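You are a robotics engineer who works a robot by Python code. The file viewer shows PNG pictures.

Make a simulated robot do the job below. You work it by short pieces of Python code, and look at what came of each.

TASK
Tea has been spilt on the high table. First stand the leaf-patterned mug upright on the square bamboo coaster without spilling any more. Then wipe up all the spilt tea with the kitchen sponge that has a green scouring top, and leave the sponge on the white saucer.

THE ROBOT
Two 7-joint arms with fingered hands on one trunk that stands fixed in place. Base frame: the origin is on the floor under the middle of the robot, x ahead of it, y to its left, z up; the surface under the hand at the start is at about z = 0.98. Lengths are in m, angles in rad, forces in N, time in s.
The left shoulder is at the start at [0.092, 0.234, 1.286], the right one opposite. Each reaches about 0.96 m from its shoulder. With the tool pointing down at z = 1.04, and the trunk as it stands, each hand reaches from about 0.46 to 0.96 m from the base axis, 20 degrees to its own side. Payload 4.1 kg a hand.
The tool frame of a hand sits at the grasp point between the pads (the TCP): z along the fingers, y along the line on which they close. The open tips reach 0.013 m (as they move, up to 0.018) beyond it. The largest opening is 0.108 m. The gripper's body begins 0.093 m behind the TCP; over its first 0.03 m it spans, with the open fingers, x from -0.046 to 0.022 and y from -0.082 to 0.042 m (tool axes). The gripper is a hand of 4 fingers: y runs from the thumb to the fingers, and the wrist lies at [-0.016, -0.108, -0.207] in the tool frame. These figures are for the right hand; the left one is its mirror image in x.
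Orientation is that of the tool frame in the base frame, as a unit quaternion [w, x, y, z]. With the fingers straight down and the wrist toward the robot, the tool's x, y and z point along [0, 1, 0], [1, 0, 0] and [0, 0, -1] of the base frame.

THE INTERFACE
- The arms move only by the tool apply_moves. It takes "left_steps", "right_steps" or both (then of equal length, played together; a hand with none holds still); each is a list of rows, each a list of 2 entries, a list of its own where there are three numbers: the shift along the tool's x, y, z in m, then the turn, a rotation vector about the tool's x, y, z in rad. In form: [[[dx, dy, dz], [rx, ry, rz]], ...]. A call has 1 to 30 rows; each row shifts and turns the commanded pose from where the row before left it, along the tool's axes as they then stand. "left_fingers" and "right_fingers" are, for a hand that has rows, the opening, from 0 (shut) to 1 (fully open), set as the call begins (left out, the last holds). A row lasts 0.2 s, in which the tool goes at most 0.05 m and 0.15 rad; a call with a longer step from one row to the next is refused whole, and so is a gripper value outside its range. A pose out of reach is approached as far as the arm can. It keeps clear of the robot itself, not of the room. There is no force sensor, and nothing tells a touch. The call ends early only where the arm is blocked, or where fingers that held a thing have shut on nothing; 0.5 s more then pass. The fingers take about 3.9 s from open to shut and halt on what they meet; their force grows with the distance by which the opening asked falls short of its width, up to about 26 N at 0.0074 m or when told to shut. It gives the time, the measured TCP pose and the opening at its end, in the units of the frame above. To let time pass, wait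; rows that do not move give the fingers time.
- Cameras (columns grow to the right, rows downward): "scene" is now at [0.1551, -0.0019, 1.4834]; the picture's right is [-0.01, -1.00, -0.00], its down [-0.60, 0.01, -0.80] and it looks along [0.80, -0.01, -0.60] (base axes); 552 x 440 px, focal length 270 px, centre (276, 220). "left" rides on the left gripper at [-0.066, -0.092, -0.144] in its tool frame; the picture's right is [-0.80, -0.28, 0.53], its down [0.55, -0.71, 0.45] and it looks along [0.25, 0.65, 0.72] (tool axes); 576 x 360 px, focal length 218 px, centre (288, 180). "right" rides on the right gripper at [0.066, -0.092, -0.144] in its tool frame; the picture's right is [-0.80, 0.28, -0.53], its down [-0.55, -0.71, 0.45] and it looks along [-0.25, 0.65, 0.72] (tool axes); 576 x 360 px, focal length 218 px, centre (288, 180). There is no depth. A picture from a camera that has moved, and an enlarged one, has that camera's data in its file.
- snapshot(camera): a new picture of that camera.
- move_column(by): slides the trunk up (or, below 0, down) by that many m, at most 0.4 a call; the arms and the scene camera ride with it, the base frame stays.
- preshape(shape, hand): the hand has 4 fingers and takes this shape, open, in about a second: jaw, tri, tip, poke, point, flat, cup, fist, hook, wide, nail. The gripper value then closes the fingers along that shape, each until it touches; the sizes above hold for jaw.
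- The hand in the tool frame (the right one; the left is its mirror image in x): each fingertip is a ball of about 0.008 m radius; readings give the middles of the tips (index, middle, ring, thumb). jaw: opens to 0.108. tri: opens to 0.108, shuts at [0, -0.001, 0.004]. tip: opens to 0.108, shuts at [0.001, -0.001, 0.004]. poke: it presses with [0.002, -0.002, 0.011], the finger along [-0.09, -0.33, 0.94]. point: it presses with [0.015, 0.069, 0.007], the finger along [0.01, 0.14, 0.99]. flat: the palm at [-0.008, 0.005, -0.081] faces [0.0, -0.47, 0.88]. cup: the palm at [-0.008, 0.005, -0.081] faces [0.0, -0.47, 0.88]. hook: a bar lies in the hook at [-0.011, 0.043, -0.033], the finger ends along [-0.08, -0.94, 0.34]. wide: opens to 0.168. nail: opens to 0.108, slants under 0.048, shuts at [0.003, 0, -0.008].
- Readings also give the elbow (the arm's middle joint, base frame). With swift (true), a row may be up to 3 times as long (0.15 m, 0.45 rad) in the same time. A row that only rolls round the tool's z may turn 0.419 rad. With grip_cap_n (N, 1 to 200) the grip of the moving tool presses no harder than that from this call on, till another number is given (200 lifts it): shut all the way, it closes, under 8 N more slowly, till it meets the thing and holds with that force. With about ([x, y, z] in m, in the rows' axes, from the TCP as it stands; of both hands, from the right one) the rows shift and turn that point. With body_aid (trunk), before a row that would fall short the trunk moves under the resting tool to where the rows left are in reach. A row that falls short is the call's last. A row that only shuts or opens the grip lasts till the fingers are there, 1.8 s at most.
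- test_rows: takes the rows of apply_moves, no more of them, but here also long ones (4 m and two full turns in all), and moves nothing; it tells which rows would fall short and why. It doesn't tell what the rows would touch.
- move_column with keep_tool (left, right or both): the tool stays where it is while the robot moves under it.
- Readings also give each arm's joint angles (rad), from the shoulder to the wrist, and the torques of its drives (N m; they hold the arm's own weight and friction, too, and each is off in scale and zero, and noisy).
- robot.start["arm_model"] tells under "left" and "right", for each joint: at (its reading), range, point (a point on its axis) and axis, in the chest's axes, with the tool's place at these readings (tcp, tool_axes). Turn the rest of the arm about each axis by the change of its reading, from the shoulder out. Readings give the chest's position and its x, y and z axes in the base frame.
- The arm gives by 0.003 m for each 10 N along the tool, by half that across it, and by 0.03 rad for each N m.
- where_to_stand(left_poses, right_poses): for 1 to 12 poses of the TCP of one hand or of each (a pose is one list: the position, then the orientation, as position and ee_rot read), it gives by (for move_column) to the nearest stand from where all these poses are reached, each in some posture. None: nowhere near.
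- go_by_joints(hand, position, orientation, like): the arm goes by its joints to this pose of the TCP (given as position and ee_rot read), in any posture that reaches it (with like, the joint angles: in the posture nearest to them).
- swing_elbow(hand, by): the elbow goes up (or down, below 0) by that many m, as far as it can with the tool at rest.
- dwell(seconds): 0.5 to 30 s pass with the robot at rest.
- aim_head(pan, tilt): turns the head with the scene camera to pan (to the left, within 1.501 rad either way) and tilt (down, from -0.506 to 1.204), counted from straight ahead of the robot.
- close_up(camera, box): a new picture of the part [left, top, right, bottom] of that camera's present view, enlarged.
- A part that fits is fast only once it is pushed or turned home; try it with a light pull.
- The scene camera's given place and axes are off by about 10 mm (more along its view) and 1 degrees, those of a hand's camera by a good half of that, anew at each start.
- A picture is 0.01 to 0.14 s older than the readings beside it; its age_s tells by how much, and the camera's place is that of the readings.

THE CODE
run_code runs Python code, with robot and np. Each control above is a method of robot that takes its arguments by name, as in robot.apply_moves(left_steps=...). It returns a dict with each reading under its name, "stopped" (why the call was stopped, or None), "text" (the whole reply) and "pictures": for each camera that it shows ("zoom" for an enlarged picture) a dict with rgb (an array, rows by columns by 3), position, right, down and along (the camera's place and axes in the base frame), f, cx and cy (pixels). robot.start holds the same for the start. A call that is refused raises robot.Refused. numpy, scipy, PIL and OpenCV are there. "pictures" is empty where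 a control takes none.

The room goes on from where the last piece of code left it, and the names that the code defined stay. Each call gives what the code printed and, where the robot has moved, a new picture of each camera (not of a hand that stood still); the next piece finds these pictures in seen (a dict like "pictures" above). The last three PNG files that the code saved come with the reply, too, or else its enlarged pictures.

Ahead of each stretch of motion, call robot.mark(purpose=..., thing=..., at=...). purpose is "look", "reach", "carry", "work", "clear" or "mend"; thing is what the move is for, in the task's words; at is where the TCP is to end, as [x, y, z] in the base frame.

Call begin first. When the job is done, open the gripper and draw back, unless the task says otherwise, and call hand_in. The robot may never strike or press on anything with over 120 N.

Request:
begin()

```text
The code runs in /workdir/runs/start0.
clock: 0.0
left_position: [0.5915, 0.163, 1.2617]
left_ee_rot: [0.0, 0.707, 0.707, 0.0]
left_finger_gap: 0.1074
left_shape: jaw
left_fingertips: [[-0.0091, 0.0613, 0.0034], [0.0106, 0.0614, 0.004], [0.0278, 0.0621, 0.0003], [0.007, -0.0606, 0.002]]
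left_joint angles: [1.435, 1.089, -0.855, 2.234, 1.267, -1.726, 1.377]
left_joint torques: [20.93, 6.51, 9.8, -2.79, -1.47, 0.36, 0.03]
left_elbow: [0.3806, 0.4841, 1.345]
right_position: [0.6152, -0.2962, 1.3003]
right_ee_rot: [-0.001, 0.707, 0.707, -0.002]
right_finger_gap: 0.108
right_shape: jaw
right_fingertips: [[0.0091, 0.0613, 0.0035], [-0.0101, 0.0621, 0.0036], [-0.0279, 0.062, 0.0002], [-0.0077, -0.0606, 0.0024]]
right_joint angles: [1.267, 1.272, -0.604, 2.082, 1.339, -1.695, 1.016]
right_joint torques: [18.58, 10.05, 9.13, -1.22, -1.45, 0.41, -0.12]
right_elbow: [0.318, -0.5442, 1.3311]
trunk travel left (down, up): [-0.775, 0.165]
chest position: [0.0051, -0.0007, 1.2678]
chest axes: [[1.0, -0.0002, -0.0041], [0.0002, 1.0, 0.0004], [0.0041, -0.0004, 1.0]]
head pan, tilt: [-0.012, 0.644]
at 0 s; pictures: scene, right, left
```

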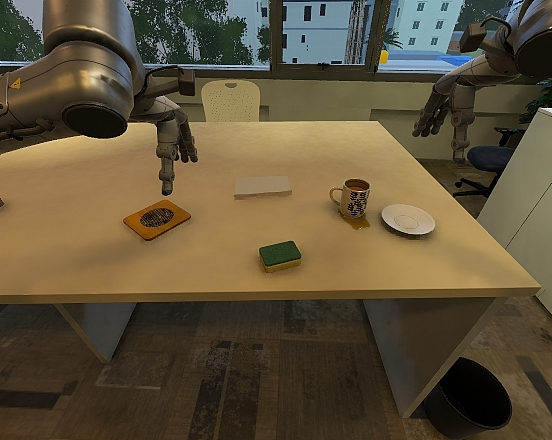

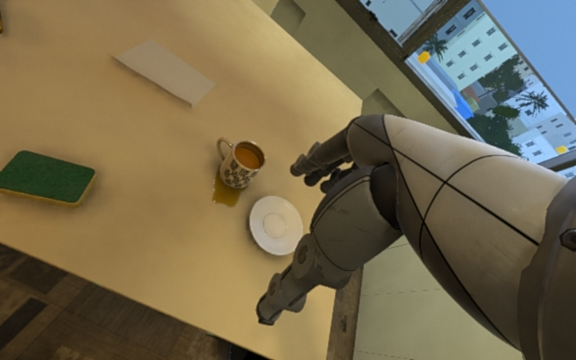

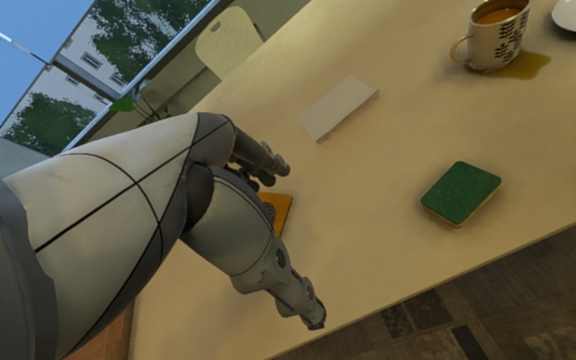

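```python
import numpy as np, json
from PIL import Image
print(robot.start.keys())
for k,p in robot.start['pictures'].items():
    print(k,{a:(b if a!='rgb' else b.shape) for a,b in p.items()})
print(robot.start['arm_model'])
Z={}
def zoom(cam,box,name):
    r=robot.close_up(camera=cam,box=box)
    p=r['pictures']['zoom']
    Z[name]=p
    Image.fromarray(p['rgb']).save(name+'.png')
    print(name,{a:(b if a!='rgb' else b.shape) for a,b in p.items()})
    return p
zoom('scene',[315,165,405,240],'s_mug')
zoom('scene',[110,180,210,260],'s_coaster')
zoom('scene',[235,220,325,290],'s_sponge')
```

```text
dict_keys(['stopped', 'text', 'clock', 'left_position', 'left_ee_rot', 'left_finger_gap', 'left_shape', 'left_fingertips', 'left_joint angles', 'left_joint torques', 'left_elbow', 'right_position', 'right_ee_rot', 'right_finger_gap', 'right_shape', 'right_fingertips', 'right_joint angles', 'right_joint torques', 'right_elbow', 'trunk travel left (down, up)', 'chest position', 'chest axes', 'head pan, tilt', 'pictures', 'arm_model'])
scene {'position': array([ 0.1551, -0.0019,  1.4834]), 'right': array([-1.220e-02, -9.999e-01, -4.000e-04]), 'down': array([-0.603 ,  0.0077, -0.7977]), 'along': array([ 0.7977, -0.0095, -0.603 ]), 'f': 270.0, 'cx': 276.0, 'cy': 220.0, 'age_s': 0.021, 'rgb': (440, 552, 3)}
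right {'position': array([ 0.5261, -0.2309,  1.4456]), 'right': array([ 0.2848, -0.7978,  0.5314]), 'down': array([-0.706 , -0.5496, -0.4468]), 'along': array([ 0.6485, -0.2479, -0.7197]), 'f': 217.9, 'cx': 288.0, 'cy': 180.0, 'age_s': 0.021, 'rgb': (360, 576, 3)}
left {'position': array([0.5012, 0.0963, 1.4063]), 'right': array([-0.2834, -0.7979, -0.5322]), 'down': array([-0.7069,  0.5487, -0.4462]), 'along': array([ 0.648 ,  0.2497, -0.7195]), 'f': 217.9, 'cx': 288.0, 'cy': 180.0, 'age_s': 0.024, 'rgb': (360, 576, 3)}
{'left': {'at': [1.43414, 1.08874, -0.85573, 2.23455, 1.26659, -1.72543, 1.37741], 'range': [[-1.15192, 2.96706], [-0.40143, 2.56563], [-2.56563, 2.56563], [0.03491, 2.51327], [-2.86234, 2.86234], [-2.00713, 2.00713], [-3.00197, 3.00197]], 'point': [[0.0648, 0.1662, 0.0005], [0.0863, 0.2343, 0.0185], [0.1664, 0.3154, 0.0323], [0.3729, 0.4833, 0.0771], [0.4083, 0.3852, 0.113], [0.472, 0.1801, 0.2053], [0.5054, 0.1801, 0.1616]], 'axis': [[0.0012, -0.9555, -0.2951], [0.1324, -0.2923, 0.9471], [-0.6977, -0.7062, -0.1204], [0.3617, -0.2021, -0.9101], [-0.0573, 0.9696, -0.2381], [-0.7795, -0.1924, -0.5961], [-0.6075, 0.0003, 0.7943]], 'slides': [False, False, False, False, False, False, False], 'tcp': [0.5817, 0.1638, -0.0009], 'tool_axes': [[0.0, 1.0, -0.0004], [1.0, 0.0, 0.0072], [0.0072, -0.0004, -1.0]]}, 'right': {'at': [1.26641, 1.27269, -0.60441, 2.08253, 1.33919, -1.69402, 1.01543], 'range': [[-1.15192, 2.96706], [-0.40143, 2.56563], [-2.56563, 2.56563], [0.03491, 2.51327], [-2.86234, 2.86234], [-2.00713, 2.00713], [-3.00197, 3.00197]], 'point': [[0.0648, -0.1651, 0.0006], [0.0855, -0.2342, 0.0153], [0.1472, -0.3306, 0.0251], [0.3129, -0.5399, 0.0646], [0.3743, -0.4662, 0.1188], [0.4949, -0.3111, 0.2456], [0.5283, -0.3111, 0.2019]], 'axis': [[-0.0012, -0.9552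, 0.2959], [-0.2959, -0.2823, -0.9125], [0.5368, -0.8393, 0.0856], [-0.4819, -0.2218, 0.8477], [0.3409, 0.8438, 0.4146], [0.675, -0.5266, 0.5167], [0.6074, -0.0008, -0.7944]], 'slides': [False, False, False, False, False, False, False], 'tcp': [0.6045, -0.2951, 0.0394], 'tool_axes': [[-0.0001, 1.0, -0.0011], [1.0, 0.0001, 0.007], [0.007, -0.0011, -1.0]]}}
s_mug {'position': array([ 0.1551, -0.0019,  1.4834]), 'right': array([-1.220e-02, -9.999e-01, -4.000e-04]), 'down': array([-0.603 ,  0.0077, -0.7977]), 'along': array([ 0.7977, -0.0095, -0.603 ]), 'f': 1584.1, 'cx': -216.8, 'cy': 322.7, 'age_s': 0.021, 'rgb': (440, 552, 3)}
s_coaster {'position': array([ 0.1551, -0.0019,  1.4834]), 'right': array([-1.220e-02, -9.999e-01, -4.000e-04]), 'down': array([-0.603 ,  0.0077, -0.7977]), 'along': array([ 0.7977, -0.0095, -0.603 ]), 'f': 1485.1, 'cx': 914.0, 'cy': 220.0, 'age_s': 0.021, 'rgb': (440, 552, 3)}
s_sponge {'position': array([ 0.1551, -0.0019,  1.4834]), 'right': array([-1.220e-02, -9.999e-01, -4.000e-04]), 'down': array([-0.603 ,  0.0077, -0.7977]), 'along': array([ 0.7977, -0.0095, -0.603 ]), 'f': 1656.1, 'cx': 251.5, 'cy': 5.3, 'age_s': 0.021, 'rgb': (440, 552, 3)}
at 0 s; pictures: s_mug.png, s_coaster.png, s_sponge.png
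```

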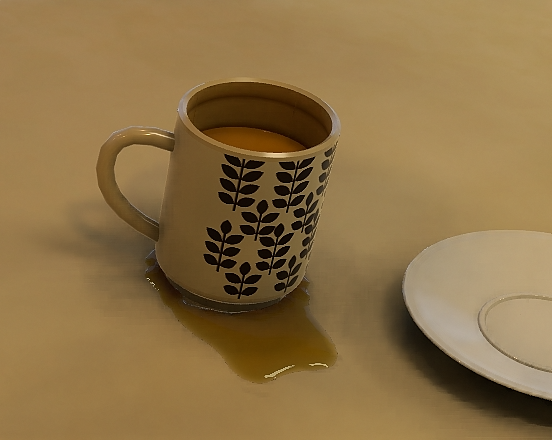

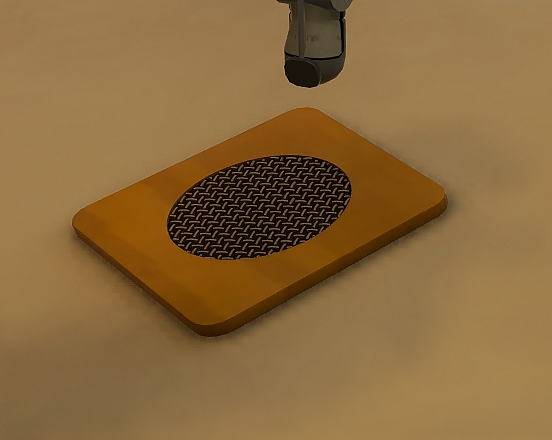

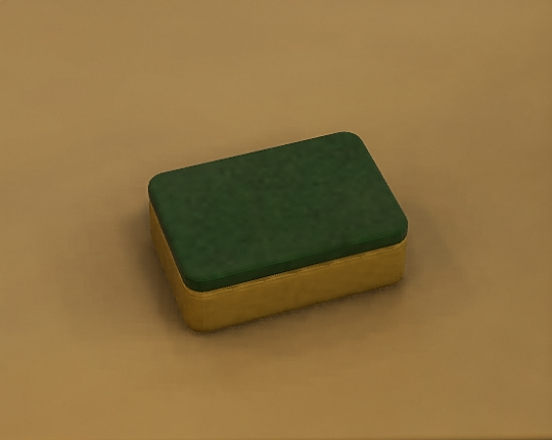

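```python
zoom('right',[195,120,315,215],'r_mug')
zoom('left',[430,0,576,95],'l_mug')
zoom('left',[400,145,520,240],'l_sponge')
```

```text
r_mug {'position': array([ 0.5261, -0.2309,  1.4456]), 'right': array([ 0.2848, -0.7978,  0.5314]), 'down': array([-0.706 , -0.5496, -0.4468]), 'along': array([ 0.6485, -0.2479, -0.7197]), 'f': 825.6, 'cx': 413.1, 'cy': 227.4, 'age_s': 0.021, 'rgb': (360, 576, 3)}
l_mug {'position': array([0.5012, 0.0963, 1.4063]), 'right': array([-0.2834, -0.7979, -0.5322]), 'down': array([-0.7069,  0.5487, -0.4462]), 'along': array([ 0.648 ,  0.2497, -0.7195]), 'f': 825.6, 'cx': -515.4, 'cy': 682.1, 'age_s': 0.024, 'rgb': (360, 576, 3)}
l_sponge {'position': array([0.5012, 0.0963, 1.4063]), 'right': array([-0.2834, -0.7979, -0.5322]), 'down': array([-0.7069,  0.5487, -0.4462]), 'along': array([ 0.648 ,  0.2497, -0.7195]), 'f': 825.6, 'cx': -363.8, 'cy': 132.6, 'age_s': 0.024, 'rgb': (360, 576, 3)}
at 0 s; pictures: r_mug.png, l_mug.png, l_sponge.png
```

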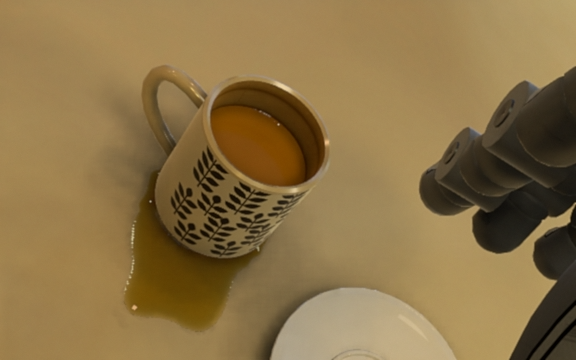

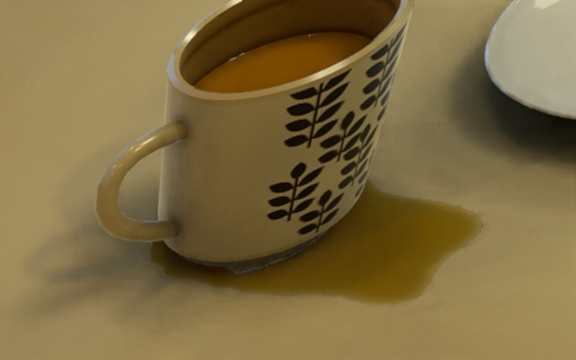

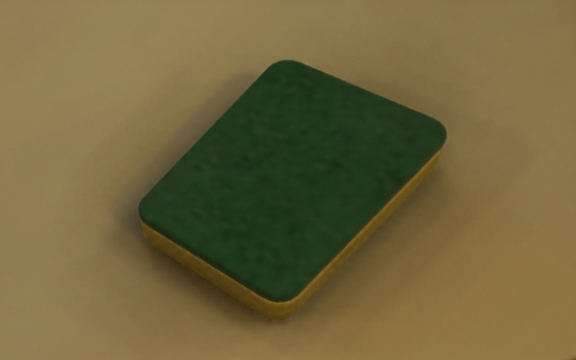

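```python
zoom('right',[0,130,120,225],'r_sponge')
zoom('scene',[360,180,460,260],'s_saucer')
zoom('scene',[0,120,240,310],'s_left')
```

```text
r_sponge {'position': array([ 0.5261, -0.2309,  1.4456]), 'right': array([ 0.2848, -0.7978,  0.5314]), 'down': array([-0.706 , -0.5496, -0.4468]), 'along': array([ 0.6485, -0.2479, -0.7197]), 'f': 825.6, 'cx': 1091.4, 'cy': 189.5, 'age_s': 0.021, 'rgb': (360, 576, 3)}
s_saucer {'position': array([ 0.1551, -0.0019,  1.4834]), 'right': array([-1.220e-02, -9.999e-01, -4.000e-04]), 'down': array([-0.603 ,  0.0077, -0.7977]), 'along': array([ 0.7977, -0.0095, -0.603 ]), 'f': 1485.1, 'cx': -461.0, 'cy': 220.0, 'age_s': 0.021, 'rgb': (440, 552, 3)}
s_left {'position': array([ 0.1551, -0.0019,  1.4834]), 'right': array([-1.220e-02, -9.999e-01, -4.000e-04]), 'down': array([-0.603 ,  0.0077, -0.7977]), 'along': array([ 0.7977, -0.0095, -0.603 ]), 'f': 621.0, 'cx': 634.8, 'cy': 231.5, 'age_s': 0.021, 'rgb': (440, 552, 3)}
at 0 s; pictures: r_sponge.png, s_saucer.png, s_left.png
```

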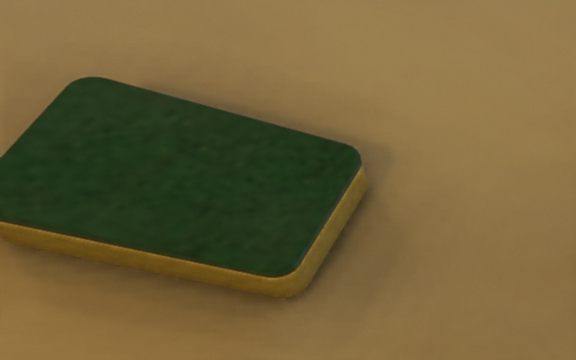

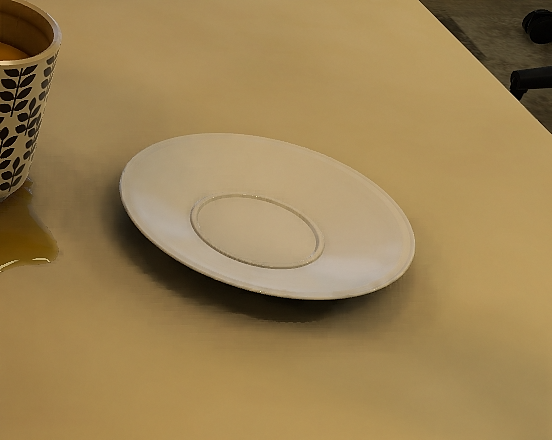

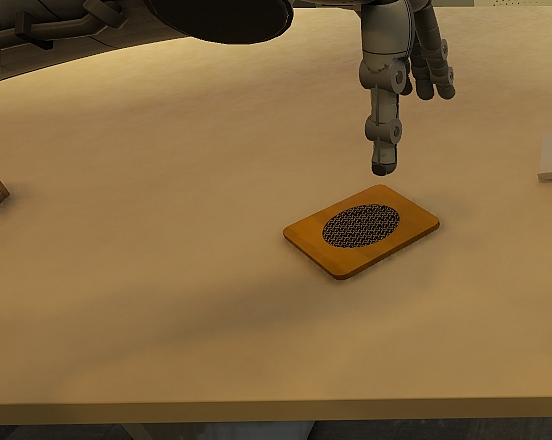

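```python
def ray(p,u,v):
    d=p['along']+p['right']*(u-p['cx'])/p['f']+p['down']*(v-p['cy'])/p['f']
    return np.array(p['position']),d/np.linalg.norm(d)
def onz(p,u,v,z):
    o,d=ray(p,u,v); return o+d*(z-o[2])/d[2]
def proj(p,X):
    X=np.atleast_2d(X)-p['position']; zc=X@p['along']
    return np.stack([p['cx']+p['f']*(X@p['right'])/zc,p['cy']+p['f']*(X@p['down'])/zc],1)
def tri(*obs):
    A=np.zeros((3,3));b=np.zeros(3);R=[]
    for p,u,v in obs:
        o,d=ray(p,u,v);M=np.eye(3)-np.outer(d,d);A+=M;b+=M@o;R.append((o,M))
    X=np.linalg.solve(A,b);return X.round(4),[round(float(np.linalg.norm(M@(X-o))),4) for o,M in R]
np.set_printoptions(suppress=True,precision=4)
S,L,R_=Z['s_sponge'],Z['l_sponge'],Z['r_sponge']
print('sponge corner far-right',tri((S,351,132),(L,287,60),(R_,357,149)))
print('far-left',tri((S,151,180),(L,141,211),(R_,82,78)))
print('near-right',tri((S,406,231),(L,444,125),(R_,285,274)))
print('near-left',tri((S,194,282),(L,282,298)))
print('puddle corner',tri((Z['s_mug'],336,360),(Z['l_mug'],481,221),(Z['r_mug'],205,330)))
print('puddle corner2',tri((Z['s_mug'],256,382),(Z['l_mug'],401,303),(Z['r_mug'],128,309)))
print('handle top',tri((Z['s_mug'],174,141),(Z['l_mug'],180,129),(Z['r_mug'],204,100)))
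zoom('scene',[0,170,60,230],'s_l2');zoom('left',[60,280,200,360],'l_l2');zoom('scene',[220,160,310,215],'s_paper')
```

```text
sponge corner far-right (array([ 0.6776, -0.0527,  1.0203]), [0.0028, 0.0054, 0.0045])
far-left (array([0.6513, 0.0311, 1.0183]), [0.0023, 0.0046, 0.0039])
near-right (array([ 0.6231, -0.0712,  1.0167]), [0.0027, 0.0033, 0.0027])
near-left (array([0.5897, 0.0143, 1.0248]), [0.0004, 0.0004])
puddle corner (array([ 0.7676, -0.2862,  0.9918]), [0.0029, 0.0045, 0.003])
puddle corner2 (array([ 0.7555, -0.2425,  0.988 ]), [0.0023, 0.0046, 0.0027])
handle top (array([ 0.8491, -0.211 ,  1.0706]), [0.0027, 0.0049, 0.0035])
s_l2 {'position': array([ 0.1551, -0.0019,  1.4834]), 'right': array([-0.0122, -0.9999, -0.0004]), 'down': array([-0.603 ,  0.0077, -0.7977]), 'along': array([ 0.7977, -0.0095, -0.603 ]), 'f': 1980.1, 'cx': 2024.0, 'cy': 366.7, 'age_s': 0.021, 'rgb': (440, 552, 3)}
l_l2 {'position': array([0.5012, 0.0963, 1.4063]), 'right': array([-0.2834, -0.7979, -0.5322]), 'down': array([-0.7069,  0.5487, -0.4462]), 'along': array([ 0.648 ,  0.2497, -0.7195]), 'f': 896.4, 'cx': 938.1, 'cy': -380.6, 'age_s': 0.024, 'rgb': (360, 576, 3)}
s_paper {'position': array([ 0.1551, -0.0019,  1.4834]), 'right': array([-0.0122, -0.9999, -0.0004]), 'down': array([-0.603 ,  0.0077, -0.7977]), 'along': array([ 0.7977, -0.0095, -0.603 ]), 'f': 1656.1, 'cx': 343.5, 'cy': 419.3, 'age_s': 0.021, 'rgb': (440, 552, 3)}
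at 0 s; pictures: s_l2.png, l_l2.png, s_paper.png
```

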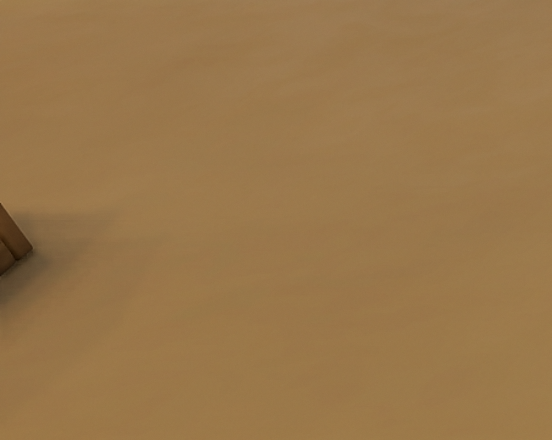

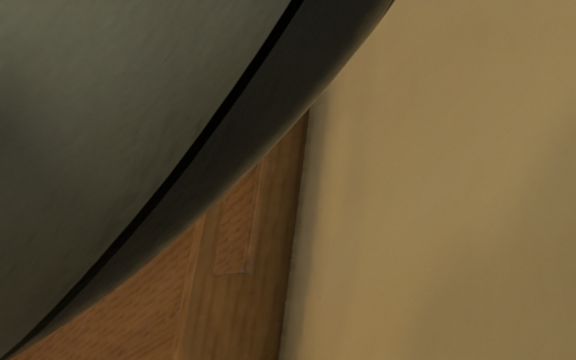

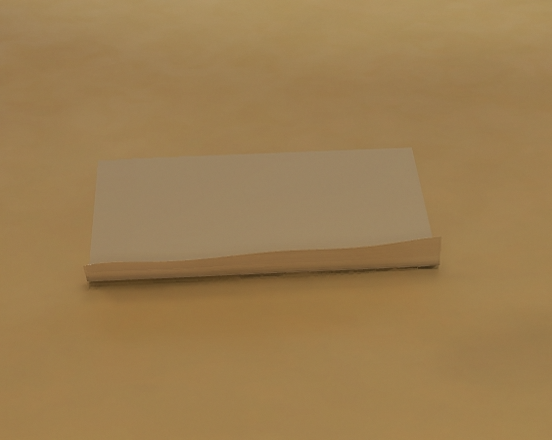

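```python
C=Z['s_coaster']
for z in (0.99,):
    cs=np.array([onz(C,u,v,z) for u,v in [(307,103),(454,196),(205,331),(64,220)]])
    print(cs,cs.mean(0),[np.linalg.norm(cs[i]-cs[(i+1)%4]) for i in range(4)])
    print('ctr',onz(C,260,206,z))
SC=robot.start['pictures']['scene'];LC=robot.start['pictures']['left'];RC=robot.start['pictures']['right']
print('left thing',onz(Z['s_l2'],33,253,.98),onz(Z['l_l2'],310,110,.99),onz(Z['l_l2'],280,359,.99),onz(Z['l_l2'],5,359,.99))
print('table',[onz(SC,u,v,.98) for u,v in [(0,295),(540,288),(378,122)]])
print('saucer',[onz(Z['s_saucer'],u,v,.995) for u,v in [(120,185),(415,243),(210,133),(315,299),(258,230)]])
M=Z['s_mug']
print('mug base',[onz(M,u,v,.985) for u,v in [(156,255),(308,272),(235,312)]])
for z in (1.07,1.08,1.09): print(z,[onz(M,u,v,z) for u,v in [(177,108),(341,130),(245,77),(275,158)]])
zoom('scene',[140,90,220,200],'s_lhand');zoom('scene',[400,70,500,175],'s_rhand');zoom('right',[235,180,325,270],'r_saucer')
```

```text
[[0.9319 0.3623 0.99  ]
 [0.8335 0.2491 0.99  ]
 [0.72   0.347  0.99  ]
 [0.8138 0.4588 0.99  ]] [0.8248 0.3543 0.99  ] [np.float64(0.15002025517799486), np.float64(0.1499176093994593), np.float64(0.1458850569762782), np.float64(0.15255140214615198)]
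ctr [0.8254 0.3551 0.99  ]
left thing [0.9187 0.8981 0.98  ] [0.8251 0.8778 0.99  ] [0.6642 0.8658 0.99  ] [0.7818 1.2922 0.99  ]
table [array([0.5476, 0.6179, 0.98  ]), array([ 0.5519, -0.6186,  0.98  ]), array([ 1.7794, -0.628 ,  0.98  ])]
saucer [array([ 0.8297, -0.3369,  0.995 ]), array([ 0.7749, -0.4773,  0.995 ]), array([ 0.8814, -0.4072,  0.995 ]), array([ 0.7294, -0.404 ,  0.995 ]), array([ 0.7873, -0.398 ,  0.995 ])]
mug base [array([ 0.8739, -0.2166,  0.985 ]), array([ 0.8566, -0.2961,  0.985 ]), array([ 0.8207, -0.2477,  0.985 ])]
1.07 [array([ 0.887 , -0.2183,  1.07  ]), array([ 0.8631, -0.298 ,  1.07  ]), array([ 0.9206, -0.2625,  1.07  ]), array([ 0.8359, -0.2568,  1.07  ])]
1.08 [array([ 0.8693, -0.2131,  1.08  ]), array([ 0.846 , -0.2909,  1.08  ]), array([ 0.9021, -0.2562,  1.08  ]), array([ 0.8194, -0.2506,  1.08  ])]
1.09 [array([ 0.8516, -0.2078,  1.09  ]), array([ 0.8288, -0.2837,  1.09  ]), array([ 0.8835, -0.2499,  1.09  ]), array([ 0.8029, -0.2445,  1.09  ])]
s_lhand {'position': array([ 0.1551, -0.0019,  1.4834]), 'right': array([-0.0122, -0.9999, -0.0004]), 'down': array([-0.603 ,  0.0077, -0.7977]), 'along': array([ 0.7977, -0.0095, -0.603 ]), 'f': 1080.1, 'cx': 660.0, 'cy': 520.0, 'age_s': 0.021, 'rgb': (440, 552, 3)}
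s_rhand {'position': array([ 0.1551, -0.0019,  1.4834]), 'right': array([-0.0122, -0.9999, -0.0004]), 'down': array([-0.603 ,  0.0077, -0.7977]), 'along': array([ 0.7977, -0.0095, -0.603 ]), 'f': 1131.5, 'cx': -453.1, 'cy': 628.6, 'age_s': 0.021, 'rgb': (440, 552, 3)}
r_saucer {'position': array([ 0.5261, -0.2309,  1.4456]), 'right': array([ 0.2848, -0.7978,  0.5314]), 'down': array([-0.706 , -0.5496, -0.4468]), 'along': array([ 0.6485, -0.2479, -0.7197]), 'f': 871.5, 'cx': 320.0, 'cy': 0.0, 'age_s': 0.021, 'rgb': (360, 576, 3)}
at 0 s; pictures: s_lhand.png, s_rhand.png, r_saucer.png
```

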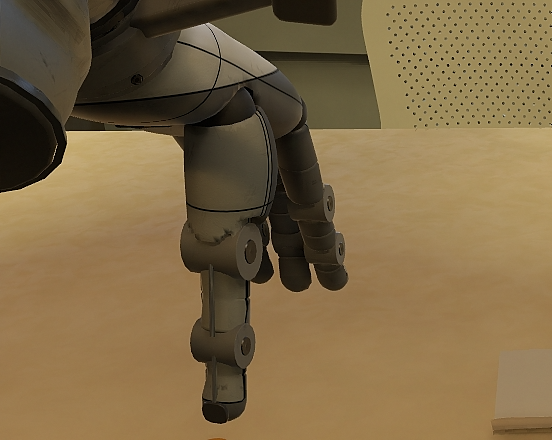

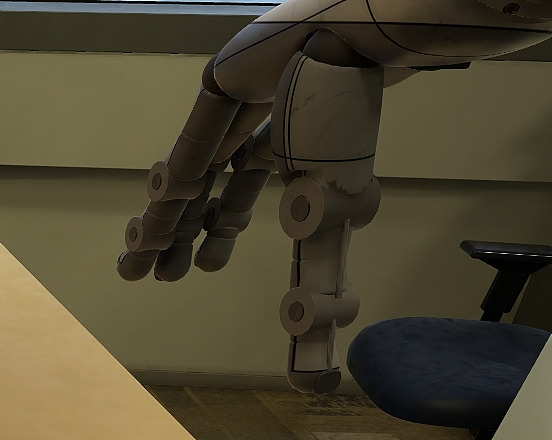

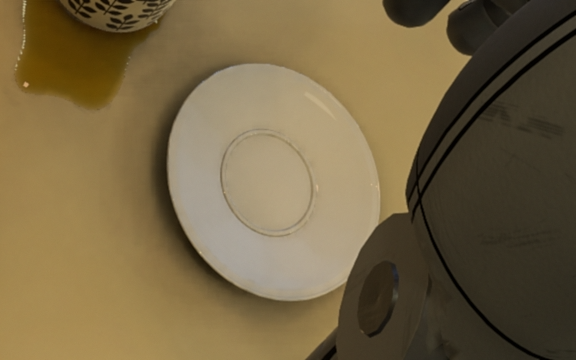

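```python
from scipy.spatial.transform import Rotation as Rot
import cv2
def Rq(q): return Rot.from_quat([q[1],q[2],q[3],q[0]]).as_matrix()
def qR(R):
    q=Rot.from_matrix(R).as_quat(); return [float(q[3]),float(q[0]),float(q[1]),float(q[2])]
st=robot.start
def tips(s,h): return np.array(s[h+'_position'])+np.array(s[h+'_fingertips'])@Rq(s[h+'_ee_rot']).T
def draw(p,pts,name,rad=None,scale=2):
    im=cv2.resize(p['rgb'],None,fx=scale,fy=scale,interpolation=cv2.INTER_CUBIC).copy()
    im=np.clip(255*(im/255.)**0.7,0,255).astype(np.uint8)
    for X in pts:
        u,v=proj(p,X)[0]; d=(X-p['position'])@p['along']
        if d<=0: continue
        cv2.circle(im,(int(round(u*scale)),int(round(v*scale))),int(rad*p['f']/d*scale) if rad else 1,(255,0,0),1)
    Image.fromarray(im).save(name+'.png')
zoom('right',[230,120,400,340],'r_fing')
draw(Z['s_lhand'],tips(st,'left'),'a',0.008);draw(Z['s_rhand'],tips(st,'right'),'b',0.008);draw(Z['r_fing'],tips(st,'right'),'c',0.008)
print(proj(Z['s_lhand'],tips(st,'left')),proj(Z['s_rhand'],tips(st,'right')),proj(Z['r_fing'],tips(st,'right')))
```

```text
r_fing {'position': array([ 0.5261, -0.2309,  1.4456]), 'right': array([ 0.2848, -0.7978,  0.5314]), 'down': array([-0.706 , -0.5496, -0.4468]), 'along': array([ 0.6485, -0.2479, -0.7197]), 'f': 356.5, 'cx': 243.8, 'cy': 98.2, 'age_s': 0.021, 'rgb': (360, 576, 3)}
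[[331.1208 277.353 ]
 [291.2483 278.6274]
 [254.8803 271.1816]
 [220.0666 403.173 ]] [[140.8454 271.8321]
 [180.6773 271.2026]
 [220.9978 263.8642]
 [323.0371 379.2877]] [[257.5756  84.0613]
 [281.9157 100.3423]
 [306.8282 113.4347]
 [213.8436 312.7816]]
at 0 s; pictures: a.png, b.png, c.png
```

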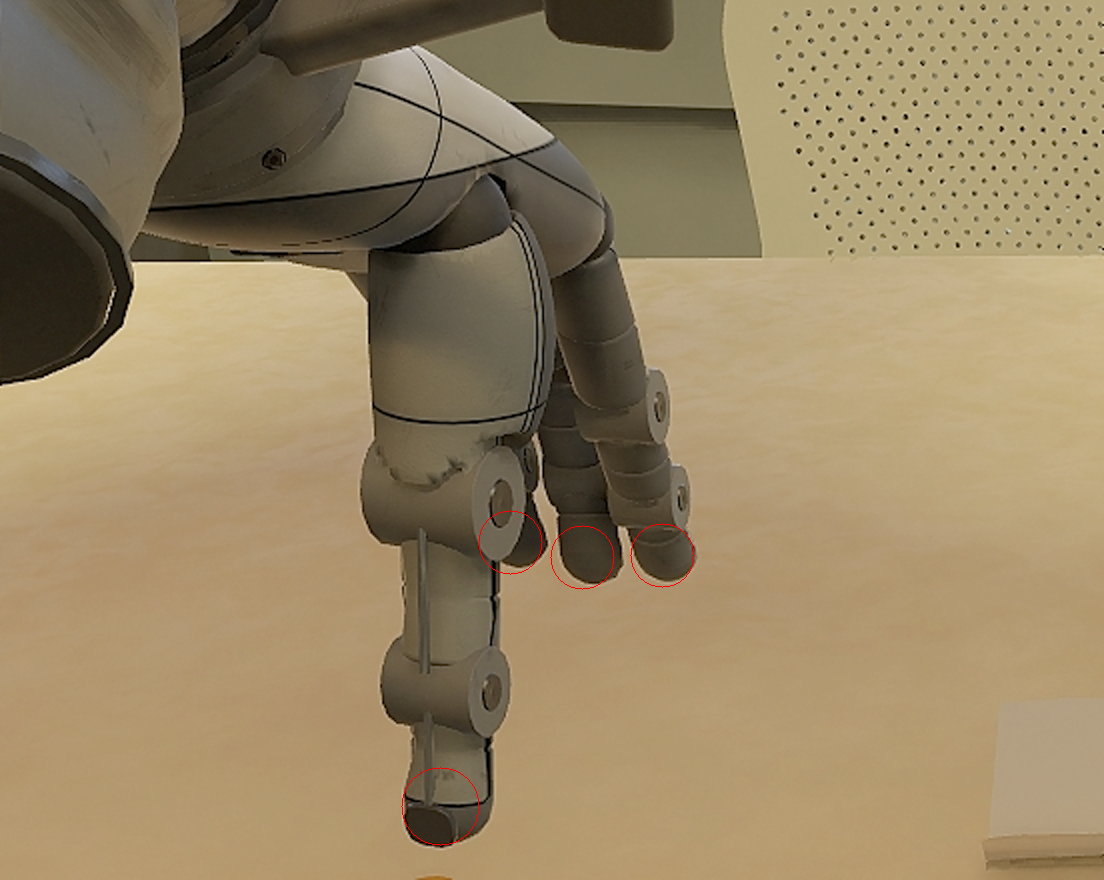

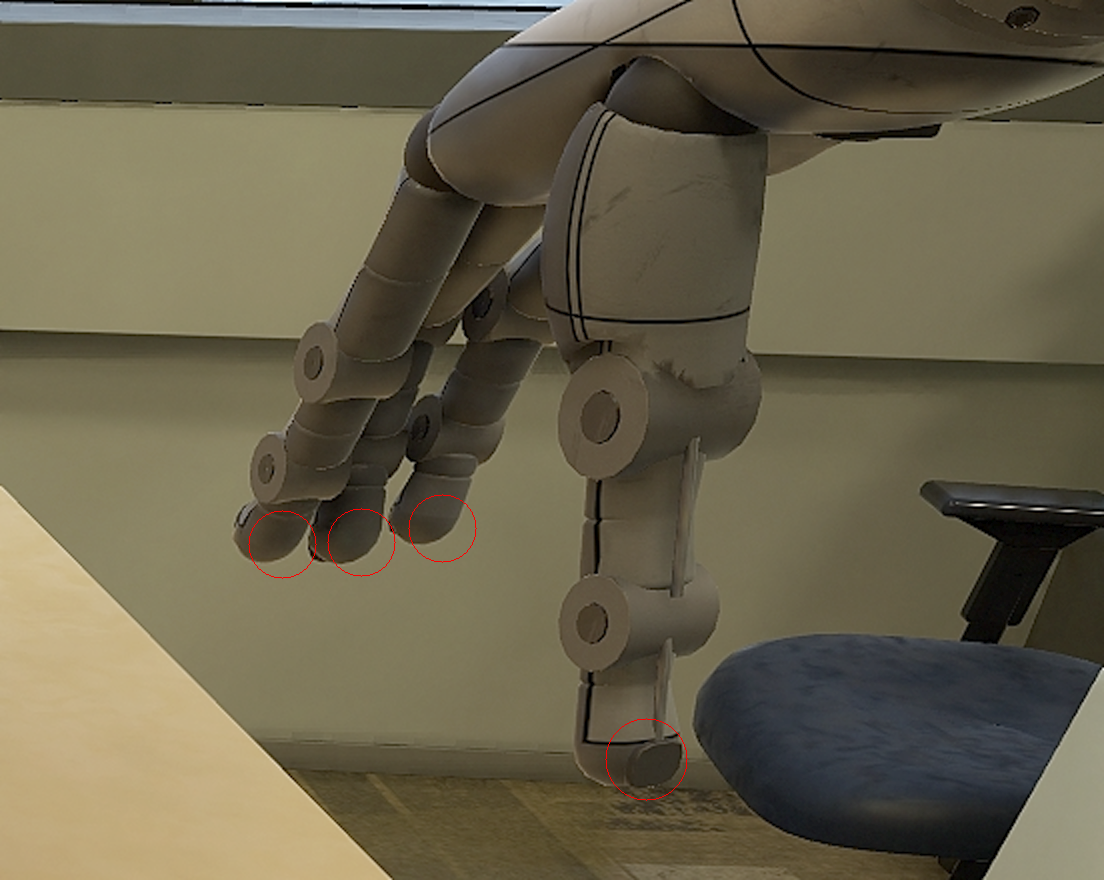

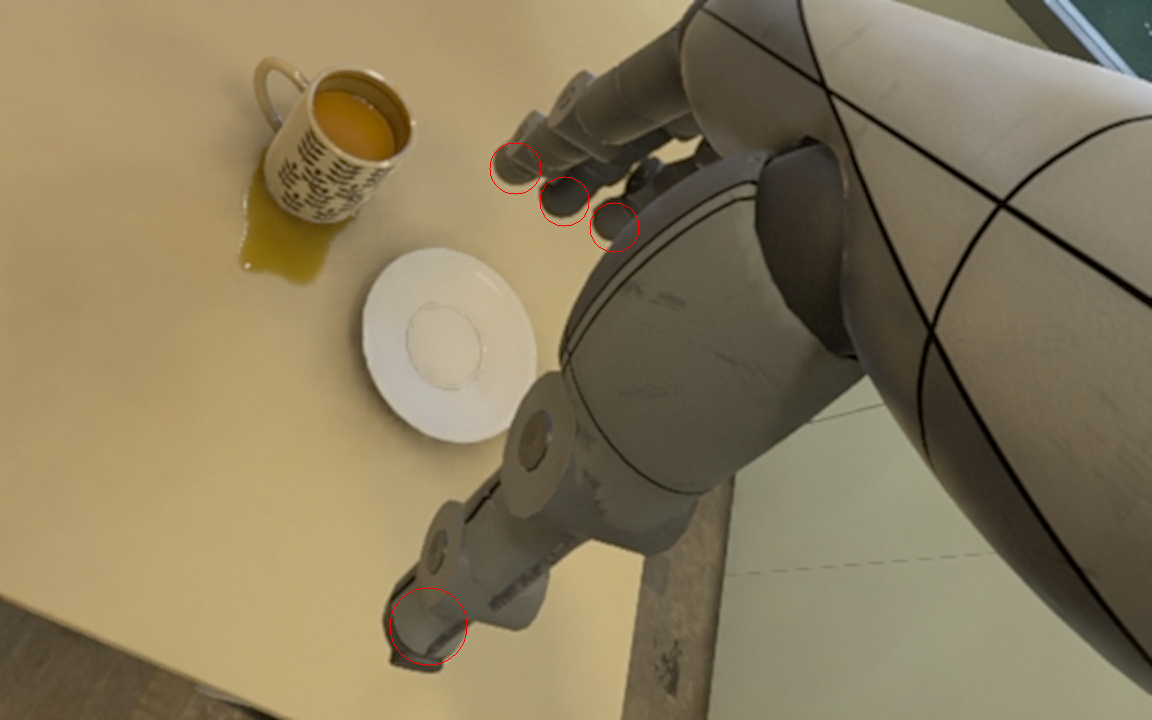

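```python
zoom('right',[100,30,228,110],'r_paper');zoom('left',[275,68,403,148],'l_paper');zoom('left',[200,120,370,340],'l_fing')
draw(Z['r_paper'],[],'a');draw(Z['l_paper'],[],'b');draw(Z['l_fing'],tips(st,'left'),'c',0.008)
print(proj(Z['l_fing'],tips(st,'left')))
```

```text
r_paper {'position': array([ 0.5261, -0.2309,  1.4456]), 'right': array([ 0.2848, -0.7978,  0.5314]), 'down': array([-0.706 , -0.5496, -0.4468]), 'along': array([ 0.6485, -0.2479, -0.7197]), 'f': 980.4, 'cx': 846.0, 'cy': 675.0, 'age_s': 0.021, 'rgb': (360, 576, 3)}
l_paper {'position': array([0.5012, 0.0963, 1.4063]), 'right': array([-0.2834, -0.7979, -0.5322]), 'down': array([-0.7069,  0.5487, -0.4462]), 'along': array([ 0.648 ,  0.2497, -0.7195]), 'f': 980.4, 'cx': 58.5, 'cy': 504.0, 'age_s': 0.024, 'rgb': (360, 576, 3)}
l_fing {'position': array([0.5012, 0.0963, 1.4063]), 'right': array([-0.2834, -0.7979, -0.5322]), 'down': array([-0.7069,  0.5487, -0.4462]), 'along': array([ 0.648 ,  0.2497, -0.7195]), 'f': 356.5, 'cx': 292.9, 'cy': 98.2, 'age_s': 0.024, 'rgb': (360, 576, 3)}
[[276.374   82.7049]
 [252.2763 100.5549]
 [227.6498 112.0048]
 [319.7963 309.5615]]
at 0 s; pictures: a.png, b.png, c.png
```

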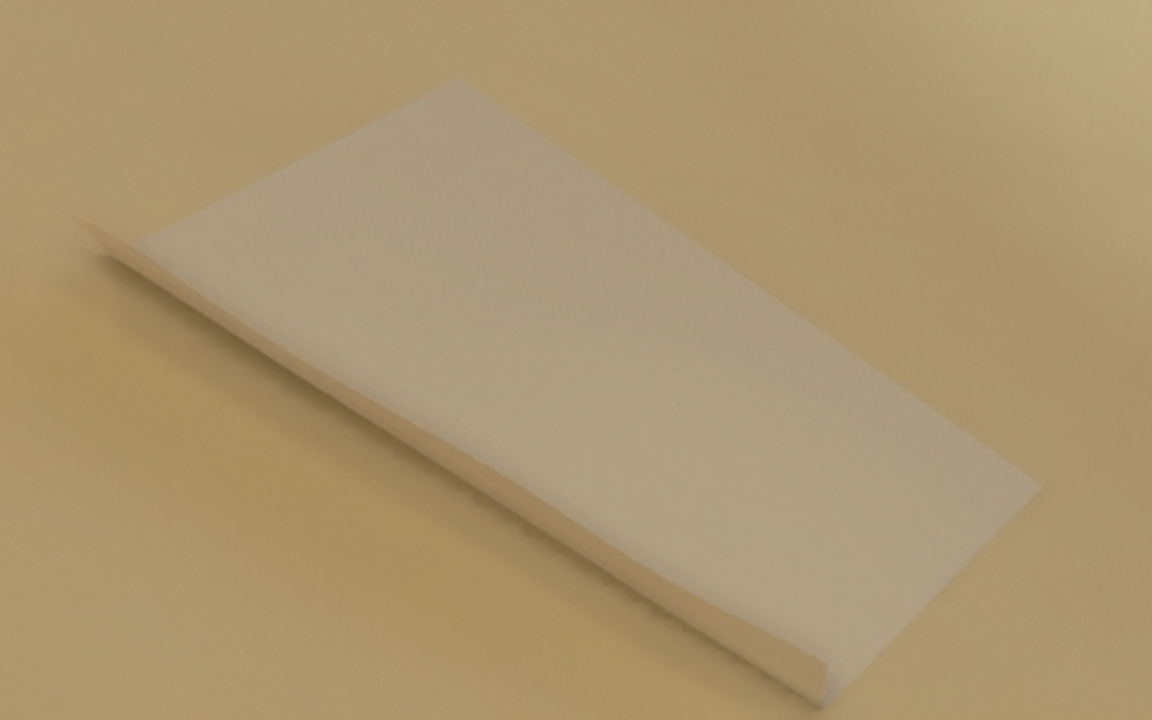

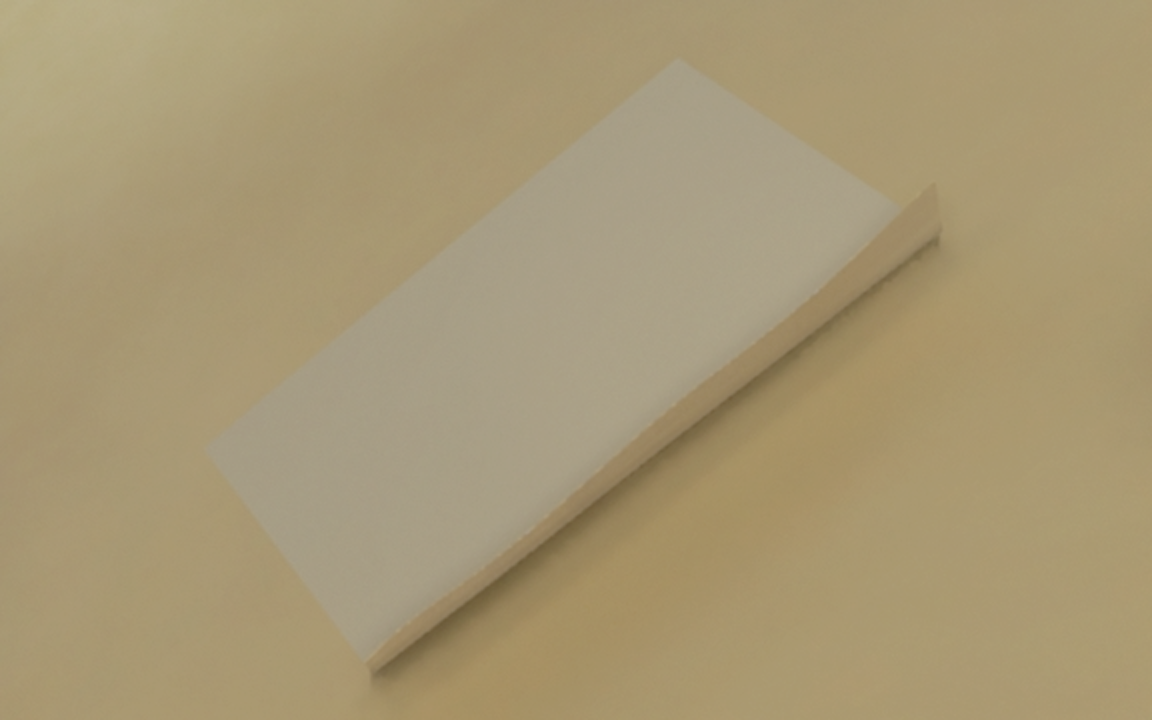

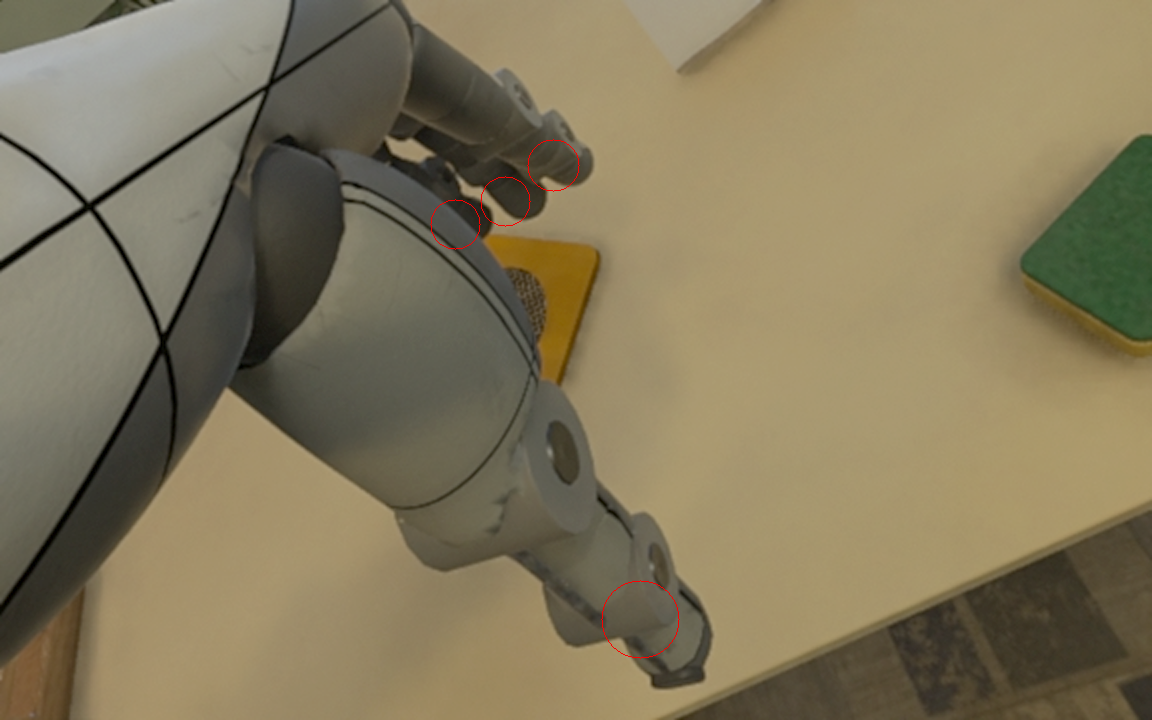

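```python
draw(Z['s_mug'],[],'a');draw(Z['r_mug'],[],'b');draw(Z['l_mug'],[],'c')
```

```text
at 0 s; pictures: a.png, b.png, c.png
```

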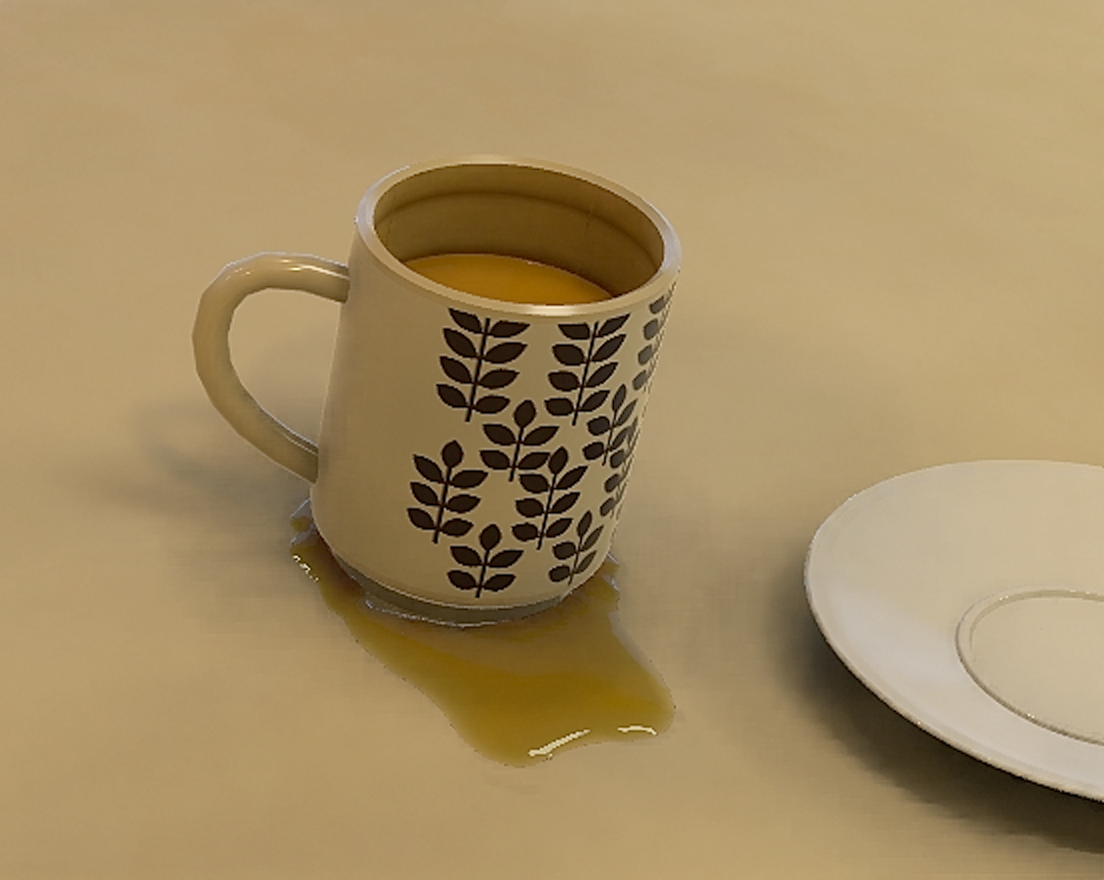

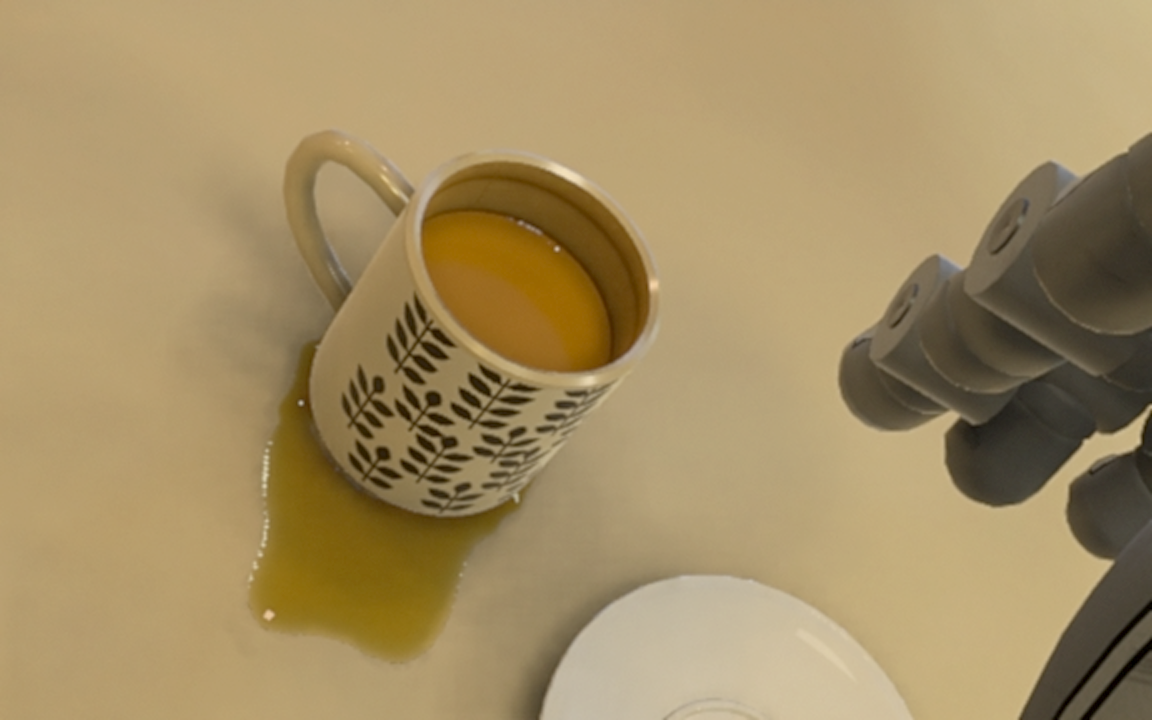

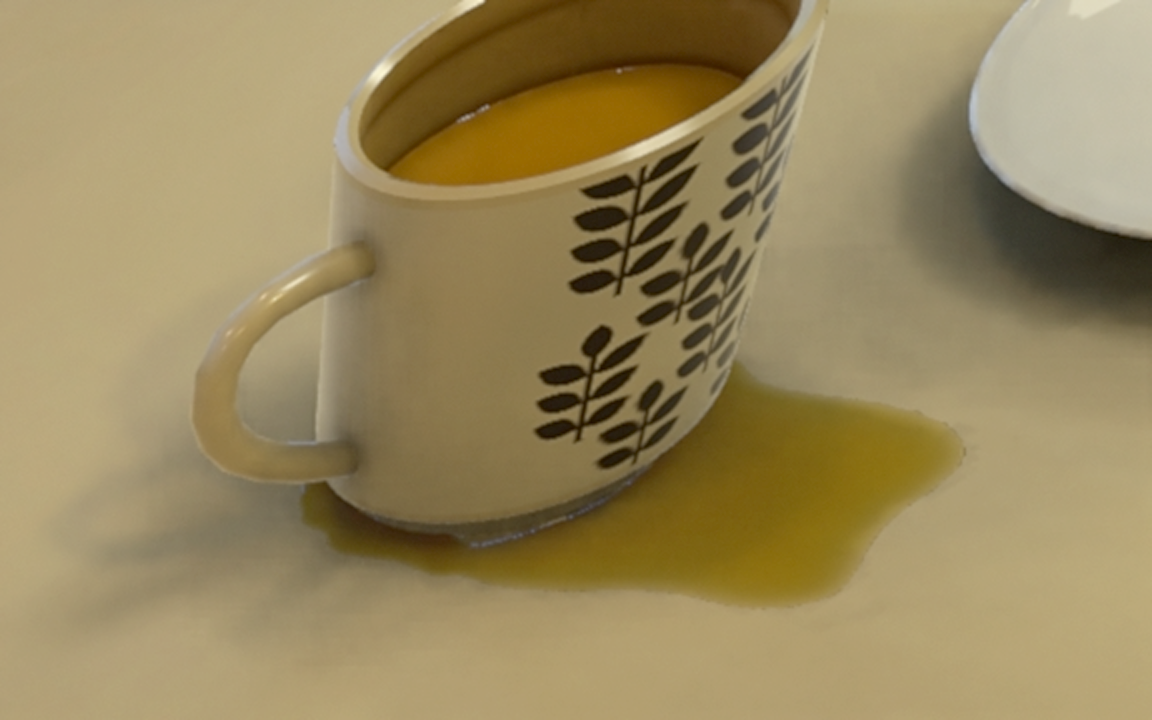

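```python
zoom('scene',[190,40,400,140],'s_far');zoom('right',[230,0,430,125],'r_far');zoom('left',[150,0,330,112],'l_far')
draw(Z['s_far'],[],'a');draw(Z['r_far'],[],'b');draw(Z['l_far'],[],'c')
```

```text
s_far {'position': array([ 0.1551, -0.0019,  1.4834]), 'right': array([-0.0122, -0.9999, -0.0004]), 'down': array([-0.603 ,  0.0077, -0.7977]), 'along': array([ 0.7977, -0.0095, -0.603 ]), 'f': 709.8, 'cx': 226.1, 'cy': 561.7, 'age_s': 0.021, 'rgb': (440, 552, 3)}
r_far {'position': array([ 0.5261, -0.2309,  1.4456]), 'right': array([ 0.2848, -0.7978,  0.5314]), 'down': array([-0.706 , -0.5496, -0.4468]), 'along': array([ 0.6485, -0.2479, -0.7197]), 'f': 627.5, 'cx': 167.0, 'cy': 518.4, 'age_s': 0.021, 'rgb': (360, 576, 3)}
l_far {'position': array([0.5012, 0.0963, 1.4063]), 'right': array([-0.2834, -0.7979, -0.5322]), 'down': array([-0.7069,  0.5487, -0.4462]), 'along': array([ 0.648 ,  0.2497, -0.7195]), 'f': 697.2, 'cx': 441.6, 'cy': 576.0, 'age_s': 0.024, 'rgb': (360, 576, 3)}
at 0 s; pictures: a.png, b.png, c.png
```

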